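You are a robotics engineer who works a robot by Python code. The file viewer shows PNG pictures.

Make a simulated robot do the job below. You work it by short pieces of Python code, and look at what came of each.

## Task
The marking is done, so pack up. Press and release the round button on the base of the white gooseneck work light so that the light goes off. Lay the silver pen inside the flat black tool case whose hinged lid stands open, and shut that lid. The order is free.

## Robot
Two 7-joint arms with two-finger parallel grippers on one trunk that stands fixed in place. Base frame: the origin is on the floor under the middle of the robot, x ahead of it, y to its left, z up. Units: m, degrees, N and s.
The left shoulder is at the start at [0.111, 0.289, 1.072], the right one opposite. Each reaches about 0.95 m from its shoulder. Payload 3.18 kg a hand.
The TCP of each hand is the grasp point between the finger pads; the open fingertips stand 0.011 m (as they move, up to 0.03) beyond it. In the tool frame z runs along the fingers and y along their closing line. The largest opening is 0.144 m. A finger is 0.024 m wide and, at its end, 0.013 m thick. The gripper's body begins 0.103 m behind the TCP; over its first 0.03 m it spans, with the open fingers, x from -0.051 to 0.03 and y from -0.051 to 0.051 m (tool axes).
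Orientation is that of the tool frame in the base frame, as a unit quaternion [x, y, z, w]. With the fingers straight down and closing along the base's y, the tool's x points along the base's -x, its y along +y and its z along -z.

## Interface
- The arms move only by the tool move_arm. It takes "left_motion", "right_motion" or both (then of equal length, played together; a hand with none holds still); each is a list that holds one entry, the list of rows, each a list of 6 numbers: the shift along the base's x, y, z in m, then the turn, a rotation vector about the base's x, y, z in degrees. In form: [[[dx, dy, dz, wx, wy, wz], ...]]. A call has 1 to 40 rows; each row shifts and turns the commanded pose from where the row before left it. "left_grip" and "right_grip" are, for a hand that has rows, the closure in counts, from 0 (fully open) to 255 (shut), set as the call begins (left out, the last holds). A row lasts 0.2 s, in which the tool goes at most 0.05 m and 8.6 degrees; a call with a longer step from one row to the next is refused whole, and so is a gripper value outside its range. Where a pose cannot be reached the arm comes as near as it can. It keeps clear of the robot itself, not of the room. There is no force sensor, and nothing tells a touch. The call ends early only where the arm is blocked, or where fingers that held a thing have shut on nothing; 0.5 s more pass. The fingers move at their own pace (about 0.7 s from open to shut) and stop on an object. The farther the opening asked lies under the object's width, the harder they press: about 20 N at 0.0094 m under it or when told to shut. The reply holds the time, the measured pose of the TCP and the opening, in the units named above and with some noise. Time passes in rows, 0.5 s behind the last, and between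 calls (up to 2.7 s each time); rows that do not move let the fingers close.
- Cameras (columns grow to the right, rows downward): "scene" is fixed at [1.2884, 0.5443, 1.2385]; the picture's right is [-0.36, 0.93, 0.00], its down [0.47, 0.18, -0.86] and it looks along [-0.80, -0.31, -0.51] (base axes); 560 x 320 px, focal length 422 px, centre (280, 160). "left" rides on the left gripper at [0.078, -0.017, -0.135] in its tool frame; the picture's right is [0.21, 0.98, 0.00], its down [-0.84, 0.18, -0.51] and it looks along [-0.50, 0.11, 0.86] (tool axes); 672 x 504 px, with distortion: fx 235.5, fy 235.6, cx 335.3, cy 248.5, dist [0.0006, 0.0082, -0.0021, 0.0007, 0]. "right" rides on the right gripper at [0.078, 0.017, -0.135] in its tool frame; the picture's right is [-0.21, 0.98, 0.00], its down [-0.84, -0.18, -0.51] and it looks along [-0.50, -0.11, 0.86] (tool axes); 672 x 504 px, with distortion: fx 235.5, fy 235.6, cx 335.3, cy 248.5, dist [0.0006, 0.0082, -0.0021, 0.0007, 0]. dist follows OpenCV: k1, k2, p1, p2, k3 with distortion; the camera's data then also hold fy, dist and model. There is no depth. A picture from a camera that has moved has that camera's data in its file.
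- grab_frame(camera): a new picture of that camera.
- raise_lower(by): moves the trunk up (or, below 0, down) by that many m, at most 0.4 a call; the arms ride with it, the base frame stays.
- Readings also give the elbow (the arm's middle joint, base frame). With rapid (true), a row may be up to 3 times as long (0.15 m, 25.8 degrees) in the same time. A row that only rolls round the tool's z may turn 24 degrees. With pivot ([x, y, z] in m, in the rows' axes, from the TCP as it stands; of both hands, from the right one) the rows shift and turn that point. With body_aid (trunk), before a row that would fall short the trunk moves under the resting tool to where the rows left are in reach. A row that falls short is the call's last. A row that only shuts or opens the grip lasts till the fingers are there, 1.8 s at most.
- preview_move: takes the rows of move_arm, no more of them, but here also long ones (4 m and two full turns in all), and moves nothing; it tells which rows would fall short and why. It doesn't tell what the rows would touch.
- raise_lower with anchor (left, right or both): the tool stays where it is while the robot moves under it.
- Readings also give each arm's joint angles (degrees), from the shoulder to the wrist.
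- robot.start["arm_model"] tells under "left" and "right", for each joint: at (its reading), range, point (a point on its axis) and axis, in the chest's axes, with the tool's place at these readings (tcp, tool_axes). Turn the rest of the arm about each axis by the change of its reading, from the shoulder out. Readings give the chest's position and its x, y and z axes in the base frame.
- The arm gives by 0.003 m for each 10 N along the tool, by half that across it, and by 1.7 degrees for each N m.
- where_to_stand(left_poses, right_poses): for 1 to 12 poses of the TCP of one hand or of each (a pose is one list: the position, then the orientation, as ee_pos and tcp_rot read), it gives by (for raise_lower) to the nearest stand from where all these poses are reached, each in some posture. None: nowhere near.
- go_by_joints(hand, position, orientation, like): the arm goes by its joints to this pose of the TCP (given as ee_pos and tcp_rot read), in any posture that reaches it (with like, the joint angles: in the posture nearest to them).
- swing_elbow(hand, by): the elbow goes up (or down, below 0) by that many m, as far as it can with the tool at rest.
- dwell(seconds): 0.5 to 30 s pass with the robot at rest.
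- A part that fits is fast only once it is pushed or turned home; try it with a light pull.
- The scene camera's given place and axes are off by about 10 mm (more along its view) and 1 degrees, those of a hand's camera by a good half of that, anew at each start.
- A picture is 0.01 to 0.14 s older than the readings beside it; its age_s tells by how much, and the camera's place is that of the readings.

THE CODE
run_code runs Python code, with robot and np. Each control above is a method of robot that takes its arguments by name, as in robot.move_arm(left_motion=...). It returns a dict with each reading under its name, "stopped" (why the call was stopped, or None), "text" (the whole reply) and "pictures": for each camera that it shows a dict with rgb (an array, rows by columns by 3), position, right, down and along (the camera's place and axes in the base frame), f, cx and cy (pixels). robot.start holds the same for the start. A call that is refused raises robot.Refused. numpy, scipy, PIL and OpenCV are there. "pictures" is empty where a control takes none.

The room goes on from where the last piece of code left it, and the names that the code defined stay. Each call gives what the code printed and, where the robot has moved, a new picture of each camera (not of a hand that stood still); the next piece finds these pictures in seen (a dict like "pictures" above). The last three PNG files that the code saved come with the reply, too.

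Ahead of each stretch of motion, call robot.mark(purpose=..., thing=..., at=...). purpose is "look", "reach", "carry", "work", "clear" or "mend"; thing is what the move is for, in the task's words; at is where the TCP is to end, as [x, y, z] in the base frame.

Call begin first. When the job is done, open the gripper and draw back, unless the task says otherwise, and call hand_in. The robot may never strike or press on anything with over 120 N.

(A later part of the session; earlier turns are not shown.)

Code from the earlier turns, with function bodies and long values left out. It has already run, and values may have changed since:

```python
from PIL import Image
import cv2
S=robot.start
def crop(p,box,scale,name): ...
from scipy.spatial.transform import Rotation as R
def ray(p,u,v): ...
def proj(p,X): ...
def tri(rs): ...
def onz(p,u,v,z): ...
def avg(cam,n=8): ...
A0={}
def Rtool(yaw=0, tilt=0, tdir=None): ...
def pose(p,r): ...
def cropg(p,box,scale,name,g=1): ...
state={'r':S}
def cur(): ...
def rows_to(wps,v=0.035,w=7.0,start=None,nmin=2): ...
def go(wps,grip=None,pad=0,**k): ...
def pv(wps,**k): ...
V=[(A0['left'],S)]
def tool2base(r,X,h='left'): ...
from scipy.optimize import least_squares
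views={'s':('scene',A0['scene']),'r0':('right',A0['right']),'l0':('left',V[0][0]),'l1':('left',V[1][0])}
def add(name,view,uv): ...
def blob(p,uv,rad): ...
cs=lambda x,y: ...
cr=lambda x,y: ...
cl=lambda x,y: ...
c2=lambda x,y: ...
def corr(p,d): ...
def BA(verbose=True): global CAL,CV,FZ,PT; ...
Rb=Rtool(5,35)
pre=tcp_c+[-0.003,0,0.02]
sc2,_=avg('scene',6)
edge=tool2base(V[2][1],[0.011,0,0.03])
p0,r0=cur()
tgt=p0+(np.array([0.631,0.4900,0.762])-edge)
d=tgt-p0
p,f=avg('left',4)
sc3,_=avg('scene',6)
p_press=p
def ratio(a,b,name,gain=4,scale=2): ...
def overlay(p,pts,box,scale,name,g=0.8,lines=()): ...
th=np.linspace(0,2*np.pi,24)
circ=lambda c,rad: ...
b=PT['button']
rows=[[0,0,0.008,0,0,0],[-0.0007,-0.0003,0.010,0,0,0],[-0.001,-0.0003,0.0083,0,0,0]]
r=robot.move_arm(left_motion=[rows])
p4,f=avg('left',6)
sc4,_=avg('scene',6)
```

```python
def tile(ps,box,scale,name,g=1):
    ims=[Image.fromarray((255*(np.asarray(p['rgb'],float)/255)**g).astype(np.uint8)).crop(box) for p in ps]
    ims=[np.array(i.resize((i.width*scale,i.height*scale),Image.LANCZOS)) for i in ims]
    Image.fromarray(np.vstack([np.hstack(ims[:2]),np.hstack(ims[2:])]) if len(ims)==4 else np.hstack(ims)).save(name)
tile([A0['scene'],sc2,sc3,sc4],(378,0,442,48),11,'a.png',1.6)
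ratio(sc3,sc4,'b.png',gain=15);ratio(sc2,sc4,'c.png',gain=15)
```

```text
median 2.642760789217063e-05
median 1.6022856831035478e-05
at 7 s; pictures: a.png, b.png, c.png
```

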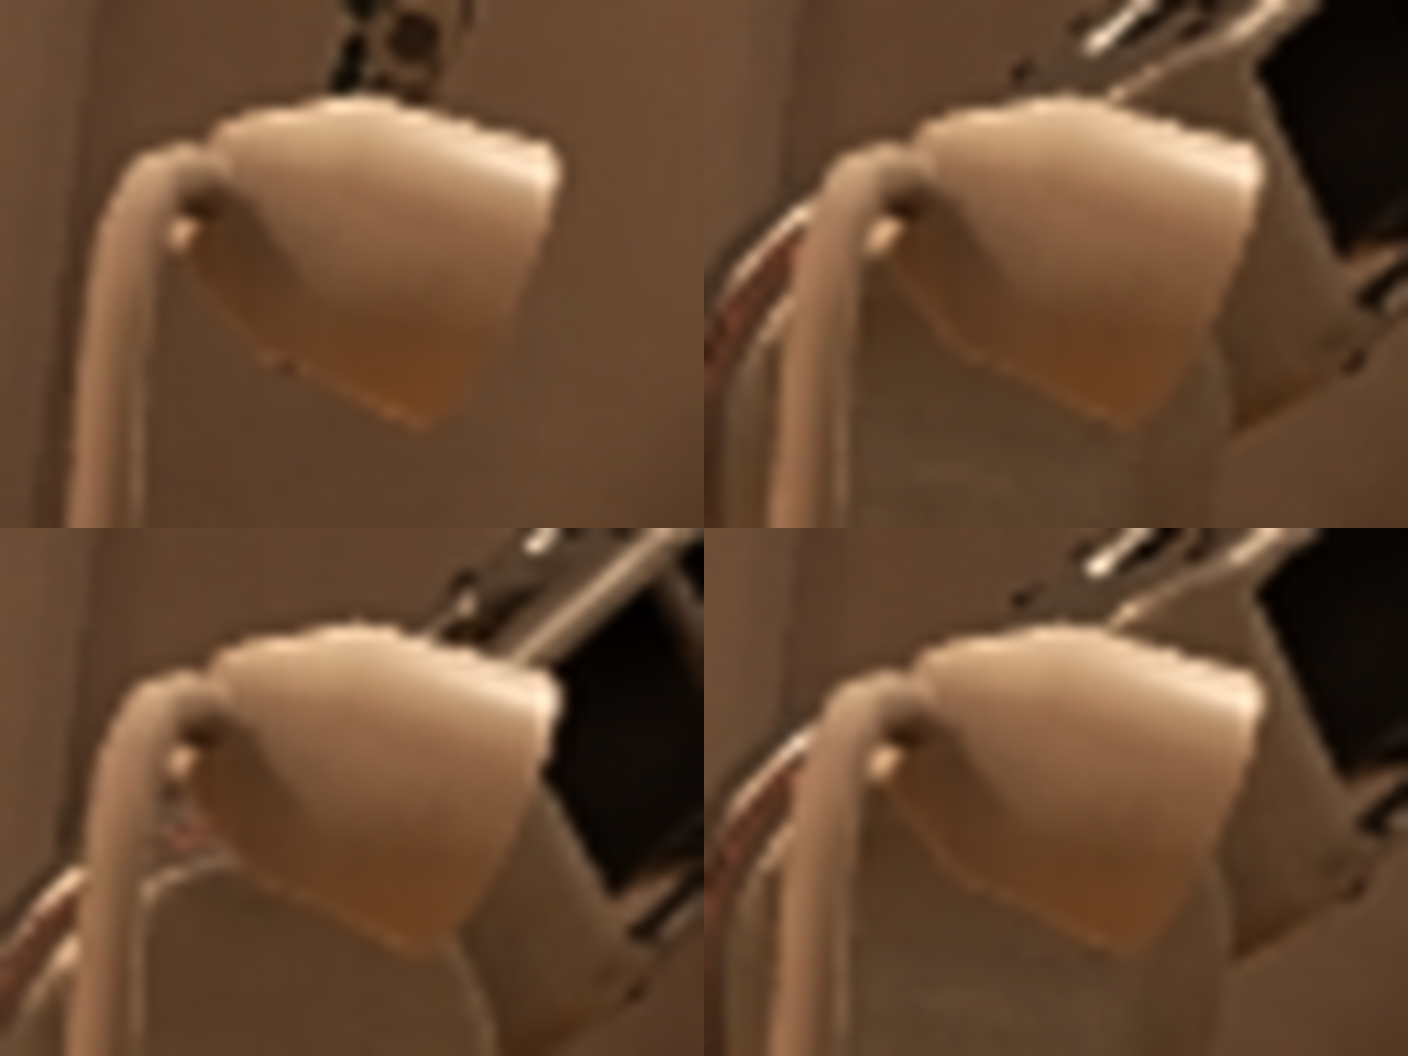

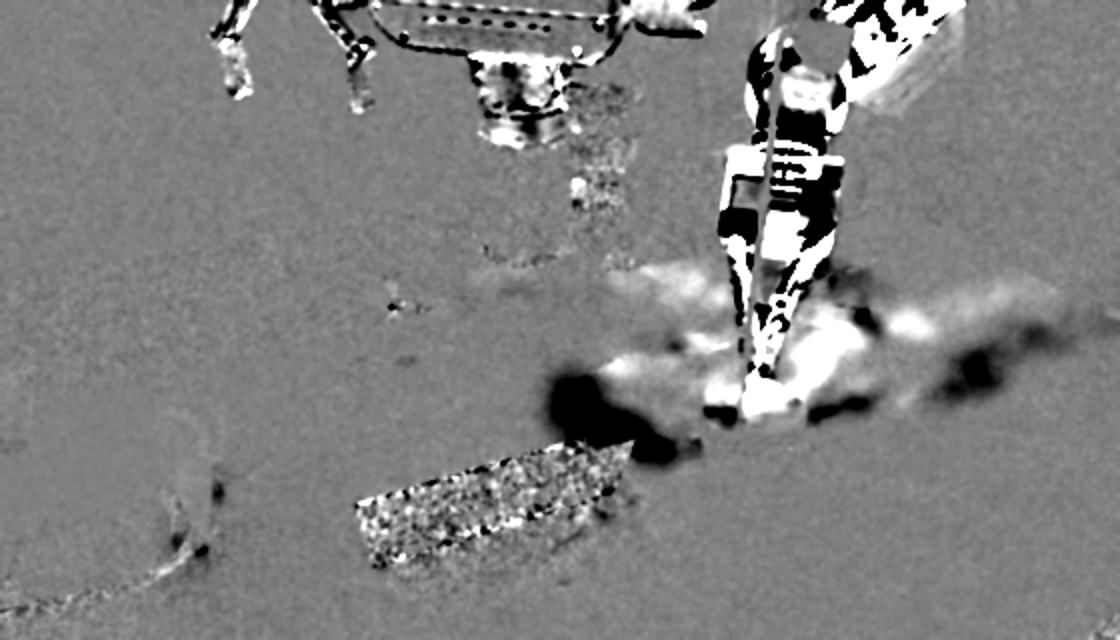

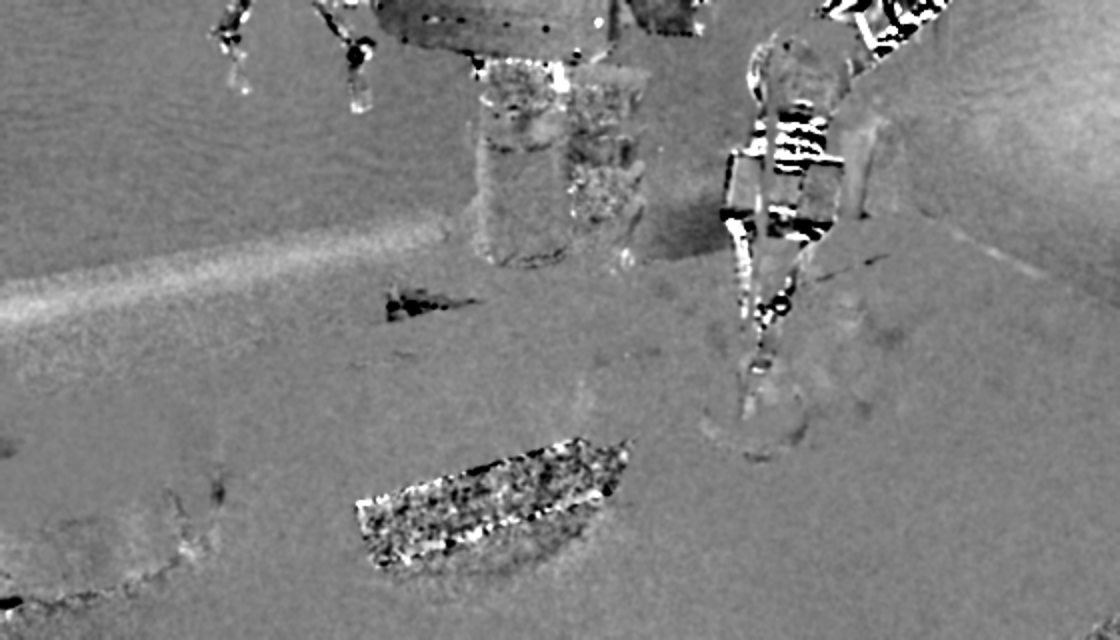

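```python
ratio(A0['scene'],sc2,'a.png',gain=15)
add('penend','s',cs(346,283));add('penend','r0',cr(311,241));add('penend','l0',cl(178,432));add('penend','l1',c2(228,273))
BA(False);print(PT['penend'],PT['pentip'])
pc=(PT['penend']+PT['pentip'])/2;dd=PT['penend']-PT['pentip'];print(pc,np.linalg.norm(dd),np.degrees(np.arctan2(dd[1],dd[0])))
dd=PT['lidTL']-PT['lidTR'];print(np.degrees(np.arctan2(dd[1],dd[0])))
Rp=Rtool(-46)
pv([([.57,.42,.87],Rtool(-5,30,0)),([.62,.25,.92],Rtool(-30,10,0)),([pc[0],pc[1],.93],Rp)])
pv([([.57,.42,.87],Rtool(-5,30,0)),([.62,.25,.89],Rtool(-30,10,0)),([pc[0],pc[1],.84],Rp),([pc[0],pc[1],.777],Rp)])
hm=(PT['lidBL']+PT['lidBR'])/2;nrm=np.array([np.cos(np.radians(44.3)),np.sin(np.radians(44.3)),0]);cc=hm-nrm*0.04;print(hm,cc)
ps=[pose([pc[0],pc[1],.777],Rp),pose([cc[0],cc[1],.78],Rp),pose([cc[0],cc[1],.88],Rp)]
print(robot.where_to_stand(left_poses=ps)['text'])
bk=hm+nrm*0.05
print(robot.where_to_stand(left_poses=ps+[pose([bk[0],bk[1],.88],Rp),pose([bk[0],bk[1],.84],Rp)])['text'])
print(robot.where_to_stand(left_poses=ps+[pose([bk[0],bk[1],.88],Rtool(-46,20)),pose([bk[0],bk[1],.84],Rtool(-46,20))])['text'])
```

```text
median -0.0007411555268474794
rms 0.4142813819740072 {'scene': array([ 0.0028,  0.0049, -0.01  , -0.0176,  0.0072,  0.0097]), 'left': array([ 0.0058,  0.0023, -0.006 , -0.0033, -0.008 , -0.0009]), 'right': array([-0.0022, -0.0025,  0.0066, -0.0153,  0.0059,  0.0007])} [0.0116 0.0104 0.0301] [0.0003 0.0009 0.0014]
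[0.6326 0.1757 0.7508] [0.7262 0.0811 0.7517]
[0.6794 0.1284 0.7512] 0.1330568729175214 134.70467800096966
134.27640308055305
left hand would fall short: row 11, 12, 13 (row 11: joint 2 at its end (1 is at the shoulder); short by 0.016 m and 2.0 degrees; another posture of the arm reaches the last pose; with body_aid the robot looks for a place from which the rows are in reach)
left hand would fall short: row 11, 12, 13 (row 11: joint 2 at its end (1 is at the shoulder); short by 0.031 m and 3.0 degrees; another posture of the arm reaches the last pose; with body_aid the robot looks for a place from which the rows are in reach)
[0.8661 0.3376 0.7621] [0.8374 0.3097 0.7621]
by: None
by: None
by: None
at 7 s; pictures: scene, a.png
```

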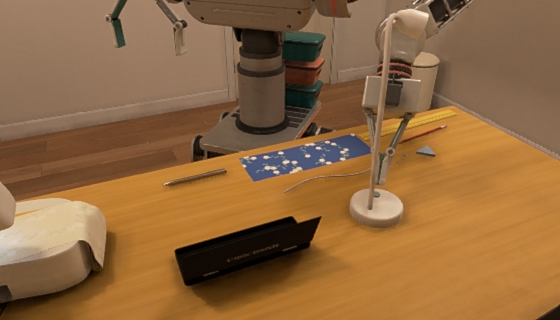

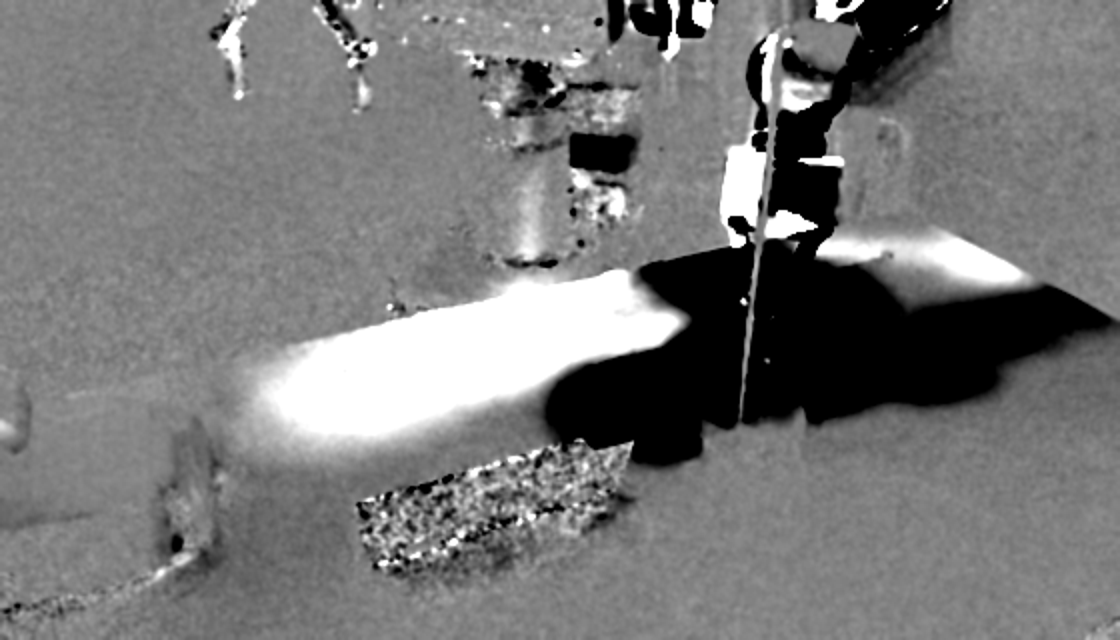

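```python
def wts(ps): return robot.where_to_stand(left_poses=ps)['text']
print('pen',[wts([pose([pc[0],pc[1],z],Rp)]) for z in (.777,.85,.93)])
for tilt,td in [(0,0),(8,44),(15,44),(25,44),(15,0),(25,0),(15,-46)]:
    print(tilt,td,[wts([pose([q[0],q[1],z],Rtool(-46,tilt,td))]) for q,z in ((cc,.78),(cc,.85),(bk,.85),(bk,.89))])
AM=S['arm_model']['left']
def fk(q,chest):
    cp,cR=chest
    T=np.eye(4);pts=[]
    for i in range(7):
        P=np.array(AM['point'][i]);a=np.array(AM['axis'][i]);a=a/np.linalg.norm(a)
        pts.append(T[:3,:3]@P+T[:3,3])
        M=np.eye(4);M[:3,:3]=R.from_rotvec(a*np.radians(q[i]-AM['at'][i])).as_matrix();M[:3,3]=P-M[:3,:3]@P
        T=T@M
    pts.append(T[:3,:3]@np.array(AM['tcp'])+T[:3,3])
    return cp+np.array(pts)@cR.T,R.from_matrix(cR@T[:3,:3]@np.array(AM['tool_axes']).T)
ch=lambda r:(np.array(r['chest position']),np.array(r['chest axes']).T)
r=state['r'];a,b=fk(r['left_joint angles'],ch(r));print(a,b.as_quat())
```

```text
pen ['by: -0.1', 'by: -0.1', 'by: -0.1']
0 0 ['by: -0.1', 'by: None', 'by: None', 'by: None']
8 44 ['by: -0.1', 'by: -0.1', 'by: None', 'by: None']
15 44 ['by: -0.1', 'by: -0.1', 'by: None', 'by: None']
25 44 ['by: -0.1', 'by: -0.1', 'by: -0.1', 'by: -0.1']
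15 0 ['by: -0.1', 'by: -0.1', 'by: None', 'by: None']
25 0 ['by: -0.1', 'by: -0.1', 'by: -0.1', 'by: -0.1']
15 -46 ['by: -0.1', 'by: -0.1', 'by: None', 'by: None']
[[0.1112 0.2155 1.0709]
 [0.1112 0.2885 1.0709]
 [0.1318 0.3911 1.1021]
 [0.2092 0.6278 1.1645]
 [0.3076 0.596  1.1216]
 [0.4759 0.4762 1.0241]
 [0.5078 0.4791 0.9792]
 [0.6209 0.4892 0.8196]] [-0.0422  0.9516  0.0137  0.3041]
at 7 s; pictures: scene
```

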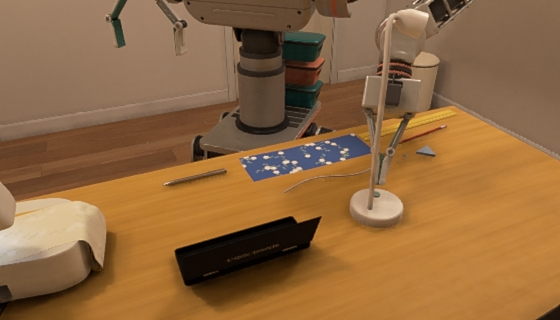

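```python
lo,hi=np.array(AM['range']).T
def ik(p,rot,q0,chest,elb=None,wq=1e-4):
    def f(q):
        a,b=fk(q,chest)
        e=[(a[-1]-p)*10,(b*rot.inv()).as_rotvec()*3,(q-q0)*wq]
        if elb is not None: e.append((a[3]-elb)*0.1)
        return np.concatenate(e)
    s=least_squares(f,np.clip(q0,lo+1,hi-1),bounds=(lo,hi),max_nfev=80)
    return s.x,np.abs(s.fun[:6]).max()
C0=ch(state['r']);qn=np.array(state['r']['left_joint angles'],float)
rng=np.random.default_rng(0);sols=[]
goal=np.array([pc[0],pc[1],.93])
for i in range(70):
    q,e=ik(goal,Rp,rng.uniform(lo,hi),C0)
    if e<0.01: sols.append(q)
sols.sort(key=lambda q:(np.sign(q[5]),q[2]))
q1,e=ik(np.array([.54,.36,.90]),Rtool(-10,25,0),qn,C0,wq=3e-4);print(q1.round(),e,fk(q1,C0)[0][3])
def sweep(qa,qb,C):
    P=np.array([fk(qa+(qb-qa)*t,C)[0] for t in np.linspace(0,1,25)]);T=P[:,-1]
    u=T[-1]-T[0];tt=np.clip((T-T[0])@u/(u@u),0,1);dev=np.linalg.norm(T-T[0]-np.outer(tt,u),axis=1).max()
    dl=np.linalg.norm(P[:,3:,:2]-[.676,.487],axis=2).min()
    return round(dev,3),round(T[:,2].min(),3),round(dl,3)
for q in sols: print(q.round(),fk(q,C0)[0][3].round(2),sweep(q1,q,C0))
```

```text
[ -4. 125.  20. 133. 102. -60.  71.] 9.157001183548479e-05 [0.2175 0.5823 1.2602]
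[ 135.   15. -120.   73.  152.  -95.   30.] [0.43 0.36 1.23] (np.float64(0.124), np.float64(0.801), np.float64(0.101))
[ 120.   19.  -94.   73.  140. -116.   46.] [0.46 0.38 1.15] (np.float64(0.147), np.float64(0.807), np.float64(0.084))
[ 120.   19.  -93.   73.  140. -116.   46.] [0.46 0.38 1.15] (np.float64(0.147), np.float64(0.807), np.float64(0.084))
[ 112.   19.  -80.   73.  137. -128.   54.] [0.46 0.38 1.11] (np.float64(0.156), np.float64(0.808), np.float64(0.078))
[ 111.   19.  -78.   73.  137. -131.   56.] [0.46 0.38 1.1 ] (np.float64(0.158), np.float64(0.808), np.float64(0.077))
[ 110.   19.  -77.   73.  137. -132.   57.] [0.47 0.38 1.1 ] (np.float64(0.159), np.float64(0.808), np.float64(0.077))
[ 105.   17.  -67.   73.  137. -143.   64.] [0.47 0.37 1.07] (np.float64(0.165), np.float64(0.808), np.float64(0.073))
[ 103.   16.  -64.   73.  138. -148.   68.] [0.47 0.36 1.06] (np.float64(0.167), np.float64(0.808), np.float64(0.073))
[ 102.   16.  -62.   73.  138. -150.   69.] [0.47 0.36 1.05] (np.float64(0.167), np.float64(0.808), np.float64(0.073))
[ 100.   14.  -58.   73.  140. -156.   74.] [0.47 0.35 1.04] (np.float64(0.169), np.float64(0.807), np.float64(0.072))
[  98.   13.  -55.   73.  144. -164.   80.] [0.47 0.35 1.03] (np.float64(0.17), np.float64(0.806), np.float64(0.072))
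[ 148.    3. -147.   73.  -51.   79.  145.] [0.4  0.29 1.29] (np.float64(0.189), np.float64(0.88), np.float64(0.014))
[ 148.    3. -147.   73.  -51.   79.  145.] [0.4  0.29 1.29] (np.float64(0.189), np.float64(0.88), np.float64(0.014))
[ 141.   11. -132.   73.  -71.   87.  151.] [0.42 0.33 1.26] (np.float64(0.215), np.float64(0.896), np.float64(0.007))
[ 114.   19.  -83.   73. -130.  125.  144.] [0.46 0.38 1.12] (np.float64(0.267), np.float64(0.9), np.float64(0.038))
[ 111.   19.  -78.   73. -138.  131.  141.] [0.46 0.38 1.1 ] (np.float64(0.27), np.float64(0.9), np.float64(0.043))
[ 102.   16.  -63.   73. -164.  149.  126.] [0.47 0.36 1.06] (np.float64(0.276), np.float64(0.89), np.float64(0.061))
[ 102.   16.  -63.   73. -164.  149.  126.] [0.47 0.36 1.06] (np.float64(0.276), np.float64(0.89), np.float64(0.061))
at 7 s; pictures: none, as the robot has not moved
```

```python
def chest_at(by):
    c=(0.300+by)/0.314;t=np.arccos(c)
    return np.array([0.314*np.sin(t),0,0.778+0.314*c]),R.from_euler('y',t).as_matrix()
def segd(P,a,b):
    a=np.array(a);u=np.array(b)-a;t=np.clip((P-a)@u/(u@u),0,1);return np.linalg.norm(P-a-np.outer(t,u),axis=1)
def body(q,C):
    a,rot=fk(q,C);T=lambda x:a[-1]+rot.apply(x)
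    P=[];rad=[]
    for s,e,rr in [(a[1],a[3],.065),(a[3],a[5],.055),(a[5],T([0,0,-.13]),.07),(T([0,0,-.1]),T([0,0,.01]),.025),(T([.078,-.017,-.14]),T([.078,-.017,-.16]),.035)]:
        for t in np.linspace(0,1,7):P.append(s+(e-s)*t);rad.append(rr)
    return np.array(P),np.array(rad)
def clear(q,C,rz=0.977):
    P,rad=body(q,C)
    dl=min((segd(P,[.676,.487,.76],[.67,.49,1.115])-rad-.006).min(),(np.linalg.norm(P-[.655,.52,1.1],axis=1)-rad-.05).min())
    return dl,(P[:,2]-rad).min()-.745,(segd(P,[.553,-.032,rz],[.553,-.032,rz+.27])-rad-.08).min()
qA=np.array([135,15,-120,73,152,-95,30.]);qB=np.array([141,11,-132,73,-71,87,151.])
bk2=bk+np.array([.698,-.716,0])*0.02
for by in (-.06,-.08,-.1):
    C=chest_at(by);print('by',by)
    for nm,p_,ro in [('pen',[pc[0],pc[1],.777],Rp),('case',[cc[0],cc[1],.785],Rtool(-46,8,44)),('caseup',[cc[0],cc[1],.84],Rtool(-46,8,44)),('back',[bk2[0],bk2[1],.88],Rtool(-46,10,0))]:
        for q0 in (qA,qB):
            q,e=ik(np.array(p_),ro,q0,C);print('  ',nm,q.round(),round(e,3),fk(q,C)[0][3].round(2),np.round(clear(q,C,.977+by),3))
```

```text
by -0.06
   pen [ 154.   25. -116.  102.  133.  -84.   47.] 0.0 [0.54 0.42 1.13] [ 0.044 -0.003  0.054]
   pen [ 135.   29.  -92.  102. -121.  108.  172.] 0.0 [0.55 0.44 1.03] [ 0.034 -0.003  0.054]
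   case [ 149.   32. -119.   74.  130.  -91.   19.] 0.0 [0.53 0.46 1.1 ] [0.017 0.005 0.26 ]
   case [ 159.   25. -138.   75.  -83.   77.  146.] 0.0 [0.53 0.43 1.15] [0.041 0.005 0.26 ]
   caseup [ 153.   32. -117.   73.  135.  -98.   20.] 0.0 [0.52 0.46 1.12] [0.022 0.06  0.26 ]
   caseup [ 163.   25. -138.   73.  -82.   83.  141.] 0.0 [0.51 0.42 1.17] [0.051 0.06  0.26 ]
   back [ 150.   26. -115.   46.  141.  -98.    0.] 0.0 [0.54 0.42 1.11] [0.014 0.1   0.28 ]
   back [ 156.   22. -135.   46.  -77.   89.  120.] 0.0 [0.54 0.4  1.14] [0.03  0.1   0.271]
by -0.08
   pen [ 161.   27. -114.  106.  134.  -87.   51.] 0.0 [0.55 0.43 1.12] [ 0.027 -0.003  0.054]
   pen [ 139.   30.  -87.  106. -124.  114.  172.] 0.0 [0.57 0.45 1.01] [ 0.034 -0.003  0.054]
   case [ 157.   35. -117.   80.  130.  -94.   23.] 0.0 [0.54 0.47 1.08] [0.004 0.005 0.26 ]
   case [ 168.   28. -137.   80.  -85.   79.  148.] 0.0 [0.53 0.44 1.14] [0.028 0.005 0.26 ]
   caseup [ 161.   34. -116.   78.  136. -100.   24.] 0.0 [0.53 0.47 1.11] [0.008 0.06  0.26 ]
   caseup [ 170.   29. -132.   78.  -89.   88.  143.] 0.0 [0.52 0.44 1.15] [0.032 0.06  0.26 ]
   back [ 156.   31. -108.   53.  137. -103.    7.] 0.0 [0.55 0.45 1.09] [-0.004  0.1    0.284]
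   back [ 166.   25. -134.   53.  -80.   90.  123.] 0.0 [0.54 0.42 1.14] [0.017 0.1   0.276]
by -0.1
   pen [ 167.   28. -112.  109.  137.  -90.   54.] 0.0 [0.56 0.43 1.1 ] [ 0.014 -0.003  0.054]
   pen [ 144.   31.  -84.  109. -125.  119.  172.] 0.0 [0.58 0.45 0.99] [ 0.027 -0.003  0.054]
   case [ 162.   38. -113.   84.  130.  -99.   28.] 0.0 [0.54 0.49 1.06] [-0.003  0.005  0.26 ]
   case [ 170.   34. -126.   84.  -98.   89.  149.] 0.0 [0.54 0.47 1.1 ] [0.002 0.005 0.26 ]
   caseup [ 168.   36. -114.   81.  137. -104.   27.] 0.0 [0.54 0.48 1.1 ] [-0.002  0.06   0.26 ]
   caseup [ 170.   35. -117.   81. -104.  101.  143.] 0.0 [0.53 0.48 1.1 ] [0.001 0.06  0.26 ]
   back [ 165.   32. -111.   58.  140. -103.    9.] 0.0 [0.55 0.46 1.09] [-0.013  0.1    0.282]
   back [ 170.   30. -123.   58.  -93.   97.  125.] 0.0 [0.55 0.45 1.11] [-0.004  0.1    0.28 ]
at 7 s; pictures: none, as the robot has not moved
```

```python
def sweep2(qa,qb,C,rz=.977):
    qs=[qa+(qb-qa)*t for t in np.linspace(0,1,17)]
    T=np.array([fk(q,C)[0][-1] for q in qs]);u=T[-1]-T[0];tt=np.clip((T-T[0])@u/(u@u),0,1)
    dev=np.linalg.norm(T-T[0]-np.outer(tt,u),axis=1).max();sink=min(T[0,2],T[-1,2])-T[:,2].min()
    return np.r_[dev,sink,np.min([clear(q,C,rz) for q in qs],0)].round(3)
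starts=[([.53,.46,.88],Rtool(0,30)),([.48,.42,.92],Rtool(-10,20,0)),([.45,.40,.9],Rtool(-20,5,0)),([.5,.36,.97],Rtool(-20,15,0)),([.5,.3,.88],Rtool(-25,10,0)),([.5,.44,1.0],Rtool(0,30,0))]
goals=[([pc[0],pc[1],.93],Rp),([.62,.2,.95],Rp),([.58,.24,.95],Rtool(-40))]
for sp,sr in starts:
    qs,e=ik(np.array(sp),sr,qn,C0,wq=3e-4);print('S',sp,qs.round(),round(e,3))
    for gp,gr in goals:
        for q0 in (qA,qB):
            qg,e=ik(np.array(gp),gr,q0,C0);print('    ',np.round(gp,2),qg.round(),sweep2(qs,qg,C0))
```

```text
S [0.53, 0.46, 0.88] [ 17. 120. -12. 132.  92. -46.  64.] 0.0
     [0.68 0.13 0.93] [ 135.   15. -120.   73.  152.  -95.   30.] [ 0.128  0.106  0.034 -0.004  0.054]
     [0.68 0.13 0.93] [ 141.   11. -132.   73.  -71.   87.  151.] [ 0.141  0.    -0.003  0.101 -0.003]
     [0.62 0.2  0.95] [ 143.   29. -122.   92.  149.  -94.   33.] [0.101 0.068 0.043 0.034 0.091]
     [0.62 0.2  0.95] [ 151.   24. -134.   92.  -73.   84.  155.] [ 0.152  0.     0.017  0.101 -0.022]
     [0.58 0.24 0.95] [ 148.   37. -125.  102.  148.  -92.   40.] [0.092 0.054 0.057 0.047 0.123]
     [0.58 0.24 0.95] [ 156.   31. -137.  102.  -75.   82.  163.] [ 0.173  0.     0.028  0.101 -0.005]
S [0.48, 0.42, 0.92] [ 21. 118.  -1. 136. 116. -68.  56.] 0.0
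     [0.68 0.13 0.93] [ 135.   15. -120.   73.  152.  -95.   30.] [0.09  0.084 0.018 0.058 0.054]
     [0.68 0.13 0.93] [ 141.   11. -132.   73.  -71.   87.  151.] [ 0.206  0.015 -0.006  0.125 -0.021]
     [0.62 0.2  0.95] [ 143.   29. -122.   92.  149.  -94.   33.] [0.075 0.053 0.036 0.089 0.091]
     [0.62 0.2  0.95] [ 151.   24. -134.   92.  -73.   84.  155.] [ 0.187  0.     0.007  0.141 -0.04 ]
     [0.58 0.24 0.95] [ 148.   37. -125.  102.  148.  -92.   40.] [0.071 0.044 0.057 0.098 0.12 ]
     [0.58 0.24 0.95] [ 156.   31. -137.  102.  -75.   82.  163.] [ 0.203  0.     0.022  0.141 -0.024]
S [0.45, 0.4, 0.9] [  6. 118.  14. 132. 131. -82.  49.] 0.0
     [0.68 0.13 0.93] [ 135.   15. -120.   73.  152.  -95.   30.] [0.09  0.072 0.02  0.05  0.054]
     [0.68 0.13 0.93] [ 141.   11. -132.   73.  -71.   87.  151.] [ 0.246  0.    -0.023  0.12  -0.019]
     [0.62 0.2  0.95] [ 143.   29. -122.   92.  149.  -94.   33.] [0.079 0.041 0.028 0.081 0.09 ]
     [0.62 0.2  0.95] [ 151.   24. -134.   92.  -73.   84.  155.] [ 0.216  0.    -0.006  0.12  -0.049]
     [0.58 0.24 0.95] [ 148.   37. -125.  102.  148.  -92.   40.] [0.077 0.031 0.047 0.091 0.118]
     [0.58 0.24 0.95] [ 156.   31. -137.  102.  -75.   82.  163.] [ 0.212  0.     0.005  0.12  -0.03 ]
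S [0.5, 0.36, 0.97] [  3. 124.  26. 129. 132. -79.  53.] 0.0
     [0.68 0.13 0.93] [ 135.   15. -120.   73.  152.  -95.   30.] [ 0.108  0.068 -0.011  0.085  0.054]
     [0.68 0.13 0.93] [ 141.   11. -132.   73.  -71.   87.  151.] [ 0.277  0.022 -0.061  0.129 -0.014]
     [0.62 0.2  0.95] [ 143.   29. -122.   92.  149.  -94.   33.] [0.084 0.051 0.009 0.121 0.09 ]
     [0.62 0.2  0.95] [ 151.   24. -134.   92.  -73.   84.  155.] [ 0.253  0.014 -0.043  0.157 -0.043]
     [0.58 0.24 0.95] [ 148.   37. -125.  102.  148.  -92.   40.] [0.078 0.041 0.037 0.131 0.118]
     [0.58 0.24 0.95] [ 156.   31. -137.  102.  -75.   82.  163.] [ 0.24   0.01  -0.023  0.161 -0.026]
S [0.5, 0.3, 0.88] [-15. 134.  32. 131. 121. -66.  57.] 0.0
     [0.68 0.13 0.93] [ 135.   15. -120.   73.  152.  -95.   30.] [0.177 0.066 0.008 0.036 0.054]
     [0.68 0.13 0.93] [ 141.   11. -132.   73.  -71.   87.  151.] [ 0.315  0.    -0.025  0.1   -0.012]
     [0.62 0.2  0.95] [ 143.   29. -122.   92.  149.  -94.   33.] [0.161 0.024 0.015 0.078 0.091]
     [0.62 0.2  0.95] [ 151.   24. -134.   92.  -73.   84.  155.] [ 0.28   0.    -0.023  0.1   -0.032]
     [0.58 0.24 0.95] [ 148.   37. -125.  102.  148.  -92.   40.] [0.154 0.01  0.035 0.091 0.12 ]
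     [0.58 0.24 0.95] [ 156.   31. -137.  102.  -75.   82.  163.] [ 0.25   0.    -0.007  0.1   -0.011]
S [0.5, 0.44, 1.0] [ 36. 121.  -6. 133. 120. -67.  59.] 0.0
     [0.68 0.13 0.93] [ 135.   15. -120.   73.  152.  -95.   30.] [ 0.088  0.055 -0.008  0.097  0.054]
     [0.68 0.13 0.93] [ 141.   11. -132.   73.  -71.   87.  151.] [ 0.217  0.017 -0.045  0.133 -0.016]
     [0.62 0.2  0.95] [ 143.   29. -122.   92.  149.  -94.   33.] [0.064 0.042 0.026 0.13  0.091]
     [0.62 0.2  0.95] [ 151.   24. -134.   92.  -73.   84.  155.] [ 0.21   0.011 -0.012  0.159 -0.031]
     [0.58 0.24 0.95] [ 148.   37. -125.  102.  148.  -92.   40.] [0.054 0.034 0.051 0.138 0.122]
     [0.58 0.24 0.95] [ 156.   31. -137.  102.  -75.   82.  163.] [ 0.218  0.009 -0.001  0.162 -0.017]
at 7 s; pictures: none, as the robot has not moved
```

```python
pl,rl=V[2];Rl=R.from_quat(rl['left_tcp_rot']);ql=corr(pl,CAL['left'])
camT={k:Rl.inv().apply(np.array(ql[k])-(np.array(rl['left_ee_pos']) if k=='position' else 0)) for k in ['position','right','down','along']}
def cam_at(p,rot):
    q=dict(ql)
    for k in camT:q[k]=rot.apply(camT[k])+(np.array(p) if k=='position' else 0)
    return q
poly=np.array([(0,0),(0,457),(120,342),(215,338),(300,245),(365,255),(420,365),(515,385),(600,504),(672,504),(672,0)],np.float32)
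sv=CV['s']
for nm,uv in dict(neck=(378+200/11,180/11),rimtop=(378+555/11,150/11),rimbot=(378+420/11,430/11),poletop=(378+125/11,260/11)).items():
    o,d=ray(sv,*uv);print(nm,[o+d*(xx-o[0])/d[0] for xx in (0.676,0.65,0.62)])
rim=np.array([.655,.54,1.09]);ax=np.array([-.28,.87,-.4])
best=[]
for i in range(40000):
    p_=rng.uniform([.44,.42,.88],[.56,.62,1.03]);y_,t_,d_=rng.uniform([-70,25,-40],[10,70,40]);ro=Rtool(y_,t_,d_)
    c=cam_at(p_,ro);vv=c['position']-rim;cs_=vv@ax/np.linalg.norm(vv)
    if cs_<0.42 or -vv@c['along']<0.1:continue
    uv=proj(c,rim)[0];m=cv2.pointPolygonTest(poly,(float(uv[0]),float(uv[1])),True)
    if m<25:continue
    cost=np.linalg.norm(p_-pre)+np.linalg.norm(p_-[.58,.22,.9])+0.2*((ro*Rb.inv()).magnitude()+(ro*Rp.inv()).magnitude())
    best.append((cost,p_,(y_,t_,d_),uv,cs_))
best.sort(key=lambda b:b[0])
qg,e=ik(np.array([.58,.22,.91]),Rtool(-42),qA,C0)
for b in best[:8]:
    qs,e=ik(b[1],Rtool(*b[2]),qn,C0,wq=3e-4)
    print(round(b[0],3),b[1],np.round(b[2]),b[3].round(),round(b[4],2),qs.round(),round(e,3),sweep2(qs,qg,C0))
```

```text
neck [array([0.676 , 0.4877, 1.1023]), array([0.65  , 0.485 , 1.0965]), array([0.62  , 0.482 , 1.0899])]
rimtop [array([0.676 , 0.5295, 1.109 ]), array([0.65  , 0.5286, 1.1036]), array([0.62  , 0.5276, 1.0973])]
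rimbot [array([0.676 , 0.5191, 1.0738]), array([0.65  , 0.5177, 1.0668]), array([0.62  , 0.5162, 1.0588])]
poletop [array([0.676 , 0.4797, 1.0917]), array([0.65  , 0.4767, 1.0856]), array([0.62  , 0.4733, 1.0785])]
0.748 [0.5485 0.4597 0.8829] [-60.  51. -13.] [632. 442.] 0.47 [ 27. 120. -35. 134.  27. -15.  42.] 0.0 [0.118 0.091 0.047 0.014 0.103]
0.749 [0.5035 0.4584 0.8979] [-57.  41. -19.] [628. 462.] 0.44 [ 39. 122. -39. 135.  99. -24. -18.] 0.001 [0.073 0.065 0.076 0.056 0.103]
0.75 [0.5476 0.4752 0.9249] [-60.  39. -14.] [612. 439.] 0.47 [ 36. 116. -25. 128. 104. -40. -16.] 0.001 [0.065 0.059 0.057 0.074 0.103]
0.755 [0.5209 0.4882 0.9162] [-60.  32.  -5.] [632. 464.] 0.45 [ 35. 119. -24. 130. 105. -47. -11.] 0.0 [0.069 0.066 0.058 0.066 0.103]
0.757 [0.553  0.5014 0.9273] [-60.  32.   0.] [604. 456.] 0.48 [ 28. 114. -14. 125. 104. -56.  -8.] 0.0 [0.073 0.065 0.048 0.067 0.103]
0.759 [0.5057 0.4668 0.9152] [-58.  39. -24.] [602. 459.] 0.47 [ 49. 117. -40. 130. 117. -38. -28.] 0.001 [0.053 0.051 0.061 0.082 0.103]
0.76 [0.5226 0.4751 0.8806] [-60.  45. -12.] [624. 457.] 0.49 [ 25. 128. -36. 135.  33. -10.  36.] 0.0 [0.122 0.096 0.062 0.007 0.103]
0.76 [0.514  0.4728 0.8919] [-56.  46.  -8.] [584. 422.] 0.44 [ 29. 129. -38. 139.  34. -16.  42.] 0.0 [0.119 0.1   0.071 0.014 0.103]
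at 7 s; pictures: none, as the robot has not moved
```

```python
pb=np.array([.512,.48,.925]);Rr=Rtool(-55,38,-17)
print(proj(cam_at(pb,Rr),[[.65,.523,1.085],[.62,.522,1.078],[.676,.524,1.091]]))
pv([(pb,Rr)])
robot.mark(purpose="clear",thing="work light",at=pb.tolist())
r=go([(pb,Rr)],v=0.03,w=8)
p,f=avg('left',6);V.append((p,r));views['l3']=('left',p)
sc5,_=avg('scene',6)
crop(p,(0,0,672,504),2,'a.png');crop(p,(542,384,672,504),7,'b.png');ratio(sc4,sc5,'c.png',gain=15)
```

```text
[[530.1872 430.6498]
 [524.3996 437.2748]
 [534.4147 425.8756]]
every row is in reach
time_s: 9.0
left_ee_pos: [0.5102, 0.4797, 0.9246]
left_tcp_rot: [0.437, 0.838, 0.058, 0.32]
left_opening: 0.0
left_joint angles: [46.1, 119.0, -36.8, 130.8, 111.6, -38.3, -20.0]
left_elbow: [0.054, 0.6164, 1.2213]
right_ee_pos: [0.5538, -0.0323, 0.9775]
right_tcp_rot: [0.0, 1.0, -0.001, -0.001]
right_opening: 0.1434
right_joint angles: [133.2, 14.3, -98.5, 91.2, -98.6, 106.8, -139.4]
right_elbow: [0.4329, -0.3495, 1.2277]
left joints allow a turn about the tool's z of: [160.0, -250.0]
trunk travel left (down, up): [-0.157, 0.213]
chest position: [0.0918, -0.0001, 1.0773]
chest axes: [[0.9561, 0.0, -0.2929], [0.0, 1.0, 0.0], [0.2929, 0.0, 0.9561]]
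median 0.0006425604927282685
at 9 s; pictures: scene, left, a.png, b.png, c.png
```

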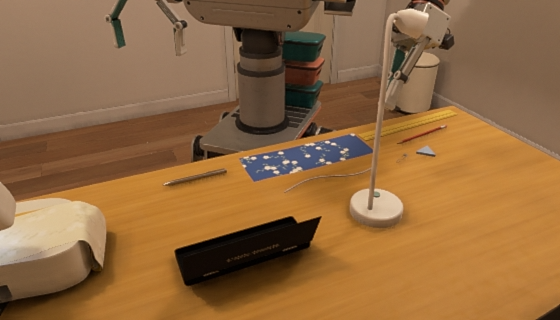

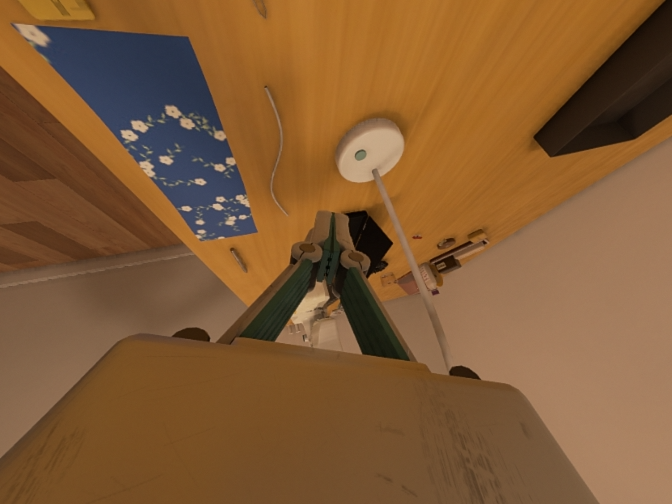

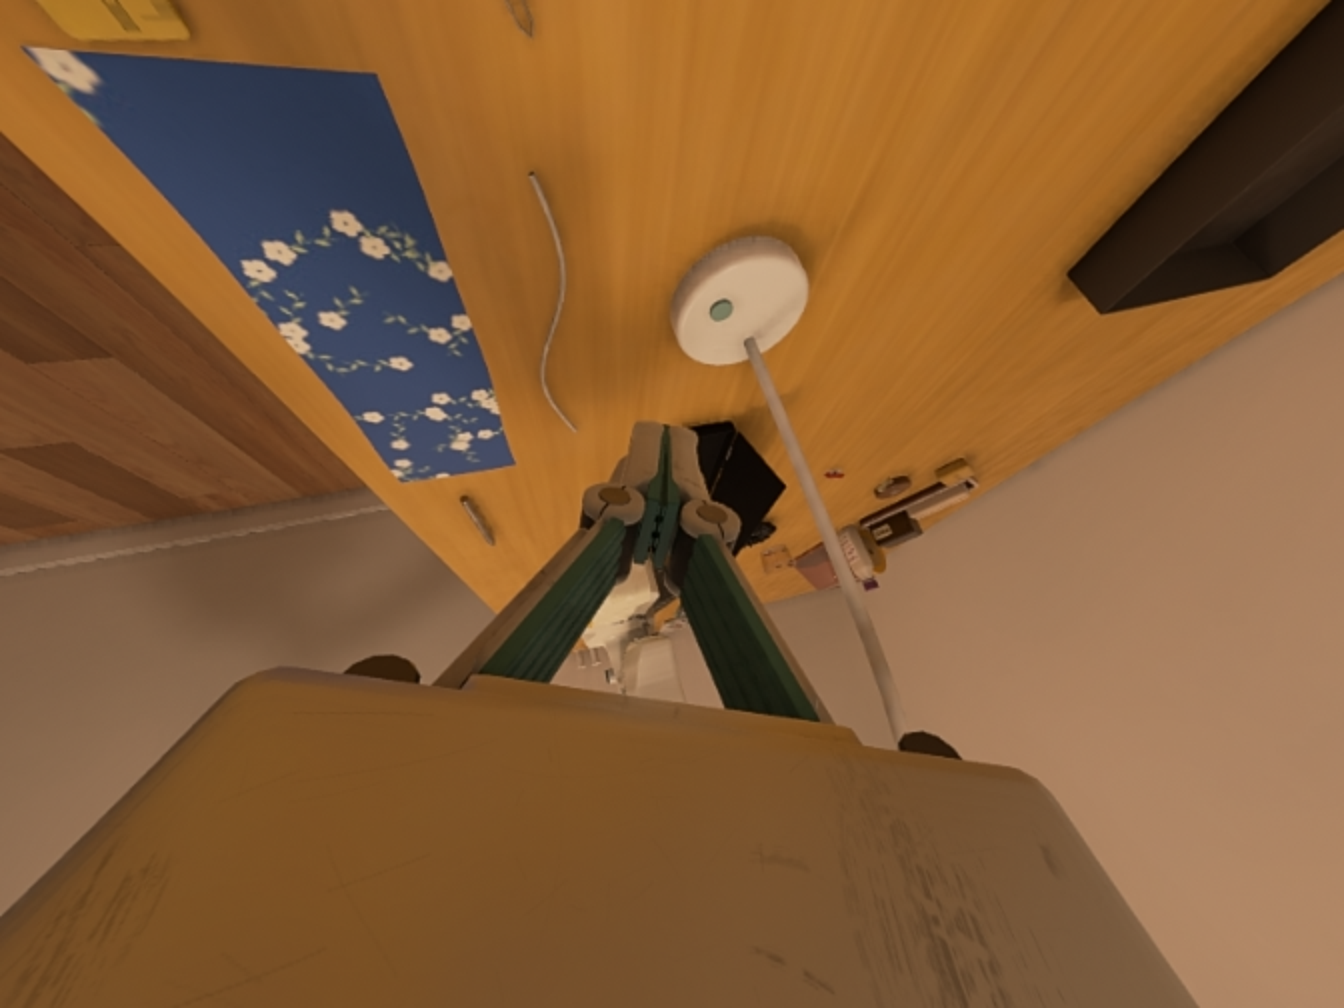

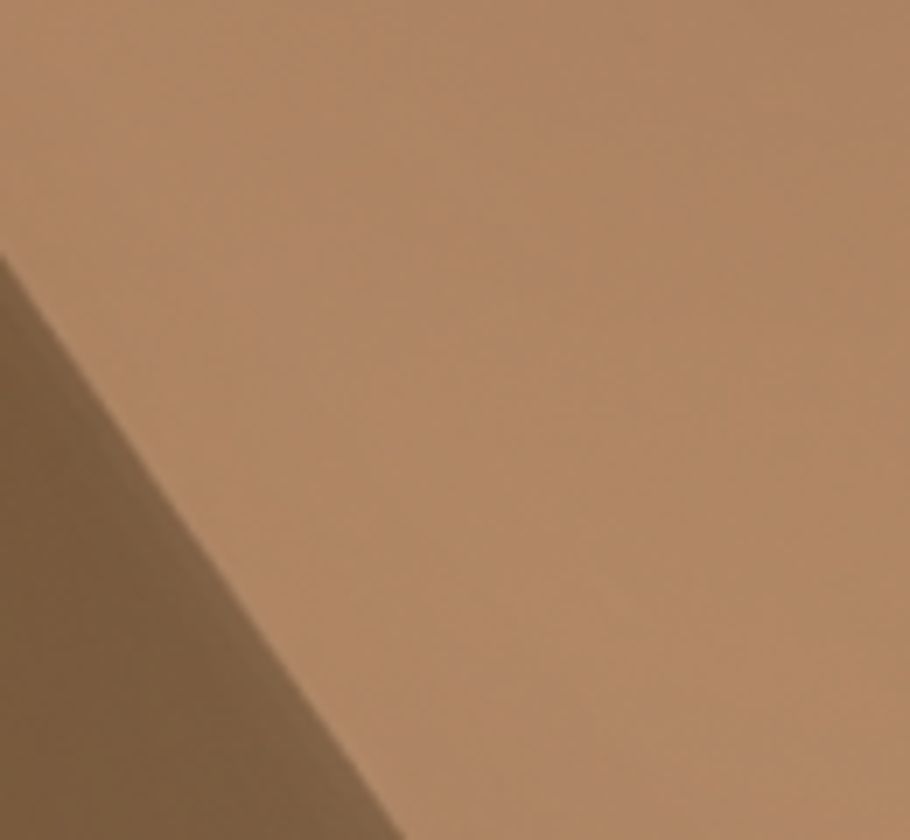

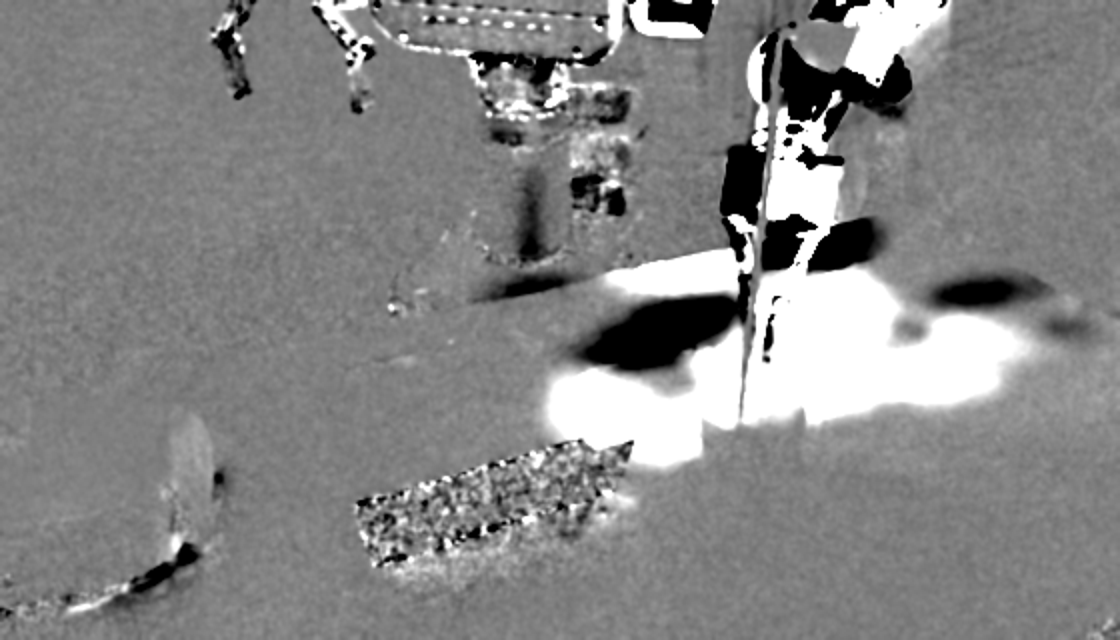

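```python
p0,r0=cur();qn=np.array(state['r']['left_joint angles'],float);C0=ch(state['r'])
rims=np.array([[.65,.523,1.085],[.62,.522,1.078],[.676,.524,1.091]])
c=cam_at(p0,r0);print(proj(c,[[.676,.487,.765],[.676,.484,.95],[.676,.481,1.05],[.66,.479,1.05]]))
best=[]
for i in range(20000):
    w=rng.normal(0,9,3);dp=rng.normal(0,.015,3);dp[2]=np.clip(dp[2],-.01,.02)
    ro=R.from_rotvec(np.radians(w))*r0;c=cam_at(p0+dp,ro);uv=proj(c,rims)
    m=min(cv2.pointPolygonTest(poly,(float(u[0]),float(u[1])),True) for u in uv)
    vv=c['position']-rims[0];cs_=vv@ax/np.linalg.norm(vv)
    if m>24 and cs_>.5:best.append((np.linalg.norm(w)/8+np.linalg.norm(dp)/.04,w,dp,uv[0],cs_))
best.sort(key=lambda b:b[0])
for b in best[:5]:
    ro=R.from_rotvec(np.radians(b[1]))*r0;qs,e=ik(p0+b[2],ro,qn,C0,wq=3e-4);print(b,qs.round(),sweep2(qs,qg,C0))
```

```text
[[373.7967 169.1802]
 [422.7835 287.3627]
 [460.4192 380.8328]
 [455.2763 385.5515]]
(np.float64(1.3071376872819254), array([ 5.2601, -1.1686, -5.9044]), array([-0.0033, -0.0064, -0.01  ]), array([594.142 , 430.8111]), np.float64(0.5144371840259534)) [ 46. 118. -37. 133. 107. -38. -23.] [0.06  0.059 0.065 0.075 0.103]
(np.float64(1.3427424313256198), array([ 4.8848, -2.6249, -5.8992]), array([-0.0067, -0.0055, -0.01  ]), array([584.9178, 420.669 ]), np.float64(0.5181396672285535)) [ 48. 119. -40. 133. 106. -36. -25.] [0.061 0.06  0.067 0.074 0.103]
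(np.float64(1.3437020333871572), array([ 5.8724,  1.719 , -5.3554]), array([-0.0039, -0.0075, -0.01  ]), array([607.8597, 447.4998]), np.float64(0.5002536305304515)) [ 43. 118. -33. 132. 109. -42. -21.] [0.06  0.058 0.063 0.075 0.103]
(np.float64(1.3453934697775556), array([ 2.6726, -3.0267, -7.5765]), array([-0.0078, -0.0066, -0.0038]), array([578.0116, 412.8859]), np.float64(0.5314687298147248)) [ 52. 119. -43. 132. 113. -37. -32.] [0.054 0.051 0.063 0.083 0.103]
(np.float64(1.368521701564216), array([ 4.0586, -0.6733, -7.1425]), array([ 0.0016, -0.009 , -0.01  ]), array([603.3519, 440.821 ]), np.float64(0.5243874588560659)) [ 46. 117. -37. 131. 111. -40. -27.] [0.057 0.056 0.062 0.078 0.103]
at 9 s; pictures: none, as the robot has not moved
```

```python
ro=R.from_rotvec(np.radians([4,-3,-9]))*r0;pb=p0+[-.004,-.004,0]
print(proj(cam_at(pb,ro),rims))
robot.mark(purpose="look",thing="work light",at=pb.tolist())
r=go([(pb,ro)],w=12)
p,f=avg('left',6);V.append((p,r));views['l4']=('left',p)
sc6,_=avg('scene',6)
crop(p,(522,364,672,504),7,'b.png');ratio(sc5,sc6,'c.png',gain=15)
```

```text
[[581.3439 407.3002]
 [573.3194 415.074 ]
 [587.2291 401.6526]]
time_s: 10.0
left_ee_pos: [0.5071, 0.4752, 0.9248]
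left_tcp_rot: [0.509, 0.791, 0.077, 0.329]
left_opening: 0.0
left_joint angles: [50.9, 117.8, -41.0, 131.2, 112.9, -38.4, -32.6]
left_elbow: [0.0465, 0.6195, 1.2097]
right_ee_pos: [0.5537, -0.0323, 0.9776]
right_tcp_rot: [0.0, 1.0, -0.001, 0.0]
right_opening: 0.1434
right_joint angles: [133.2, 14.3, -98.5, 91.2, -98.6, 106.8, -139.4]
right_elbow: [0.4329, -0.3495, 1.2277]
left joints allow a turn about the tool's z of: [150.0, -260.0]
trunk travel left (down, up): [-0.157, 0.213]
chest position: [0.0918, -0.0001, 1.0773]
chest axes: [[0.9562, 0.0, -0.2928], [0.0, 1.0, 0.0], [0.2928, 0.0, 0.9562]]
median -8.485116021494937e-05
at 10 s; pictures: scene, left, b.png, c.png
```

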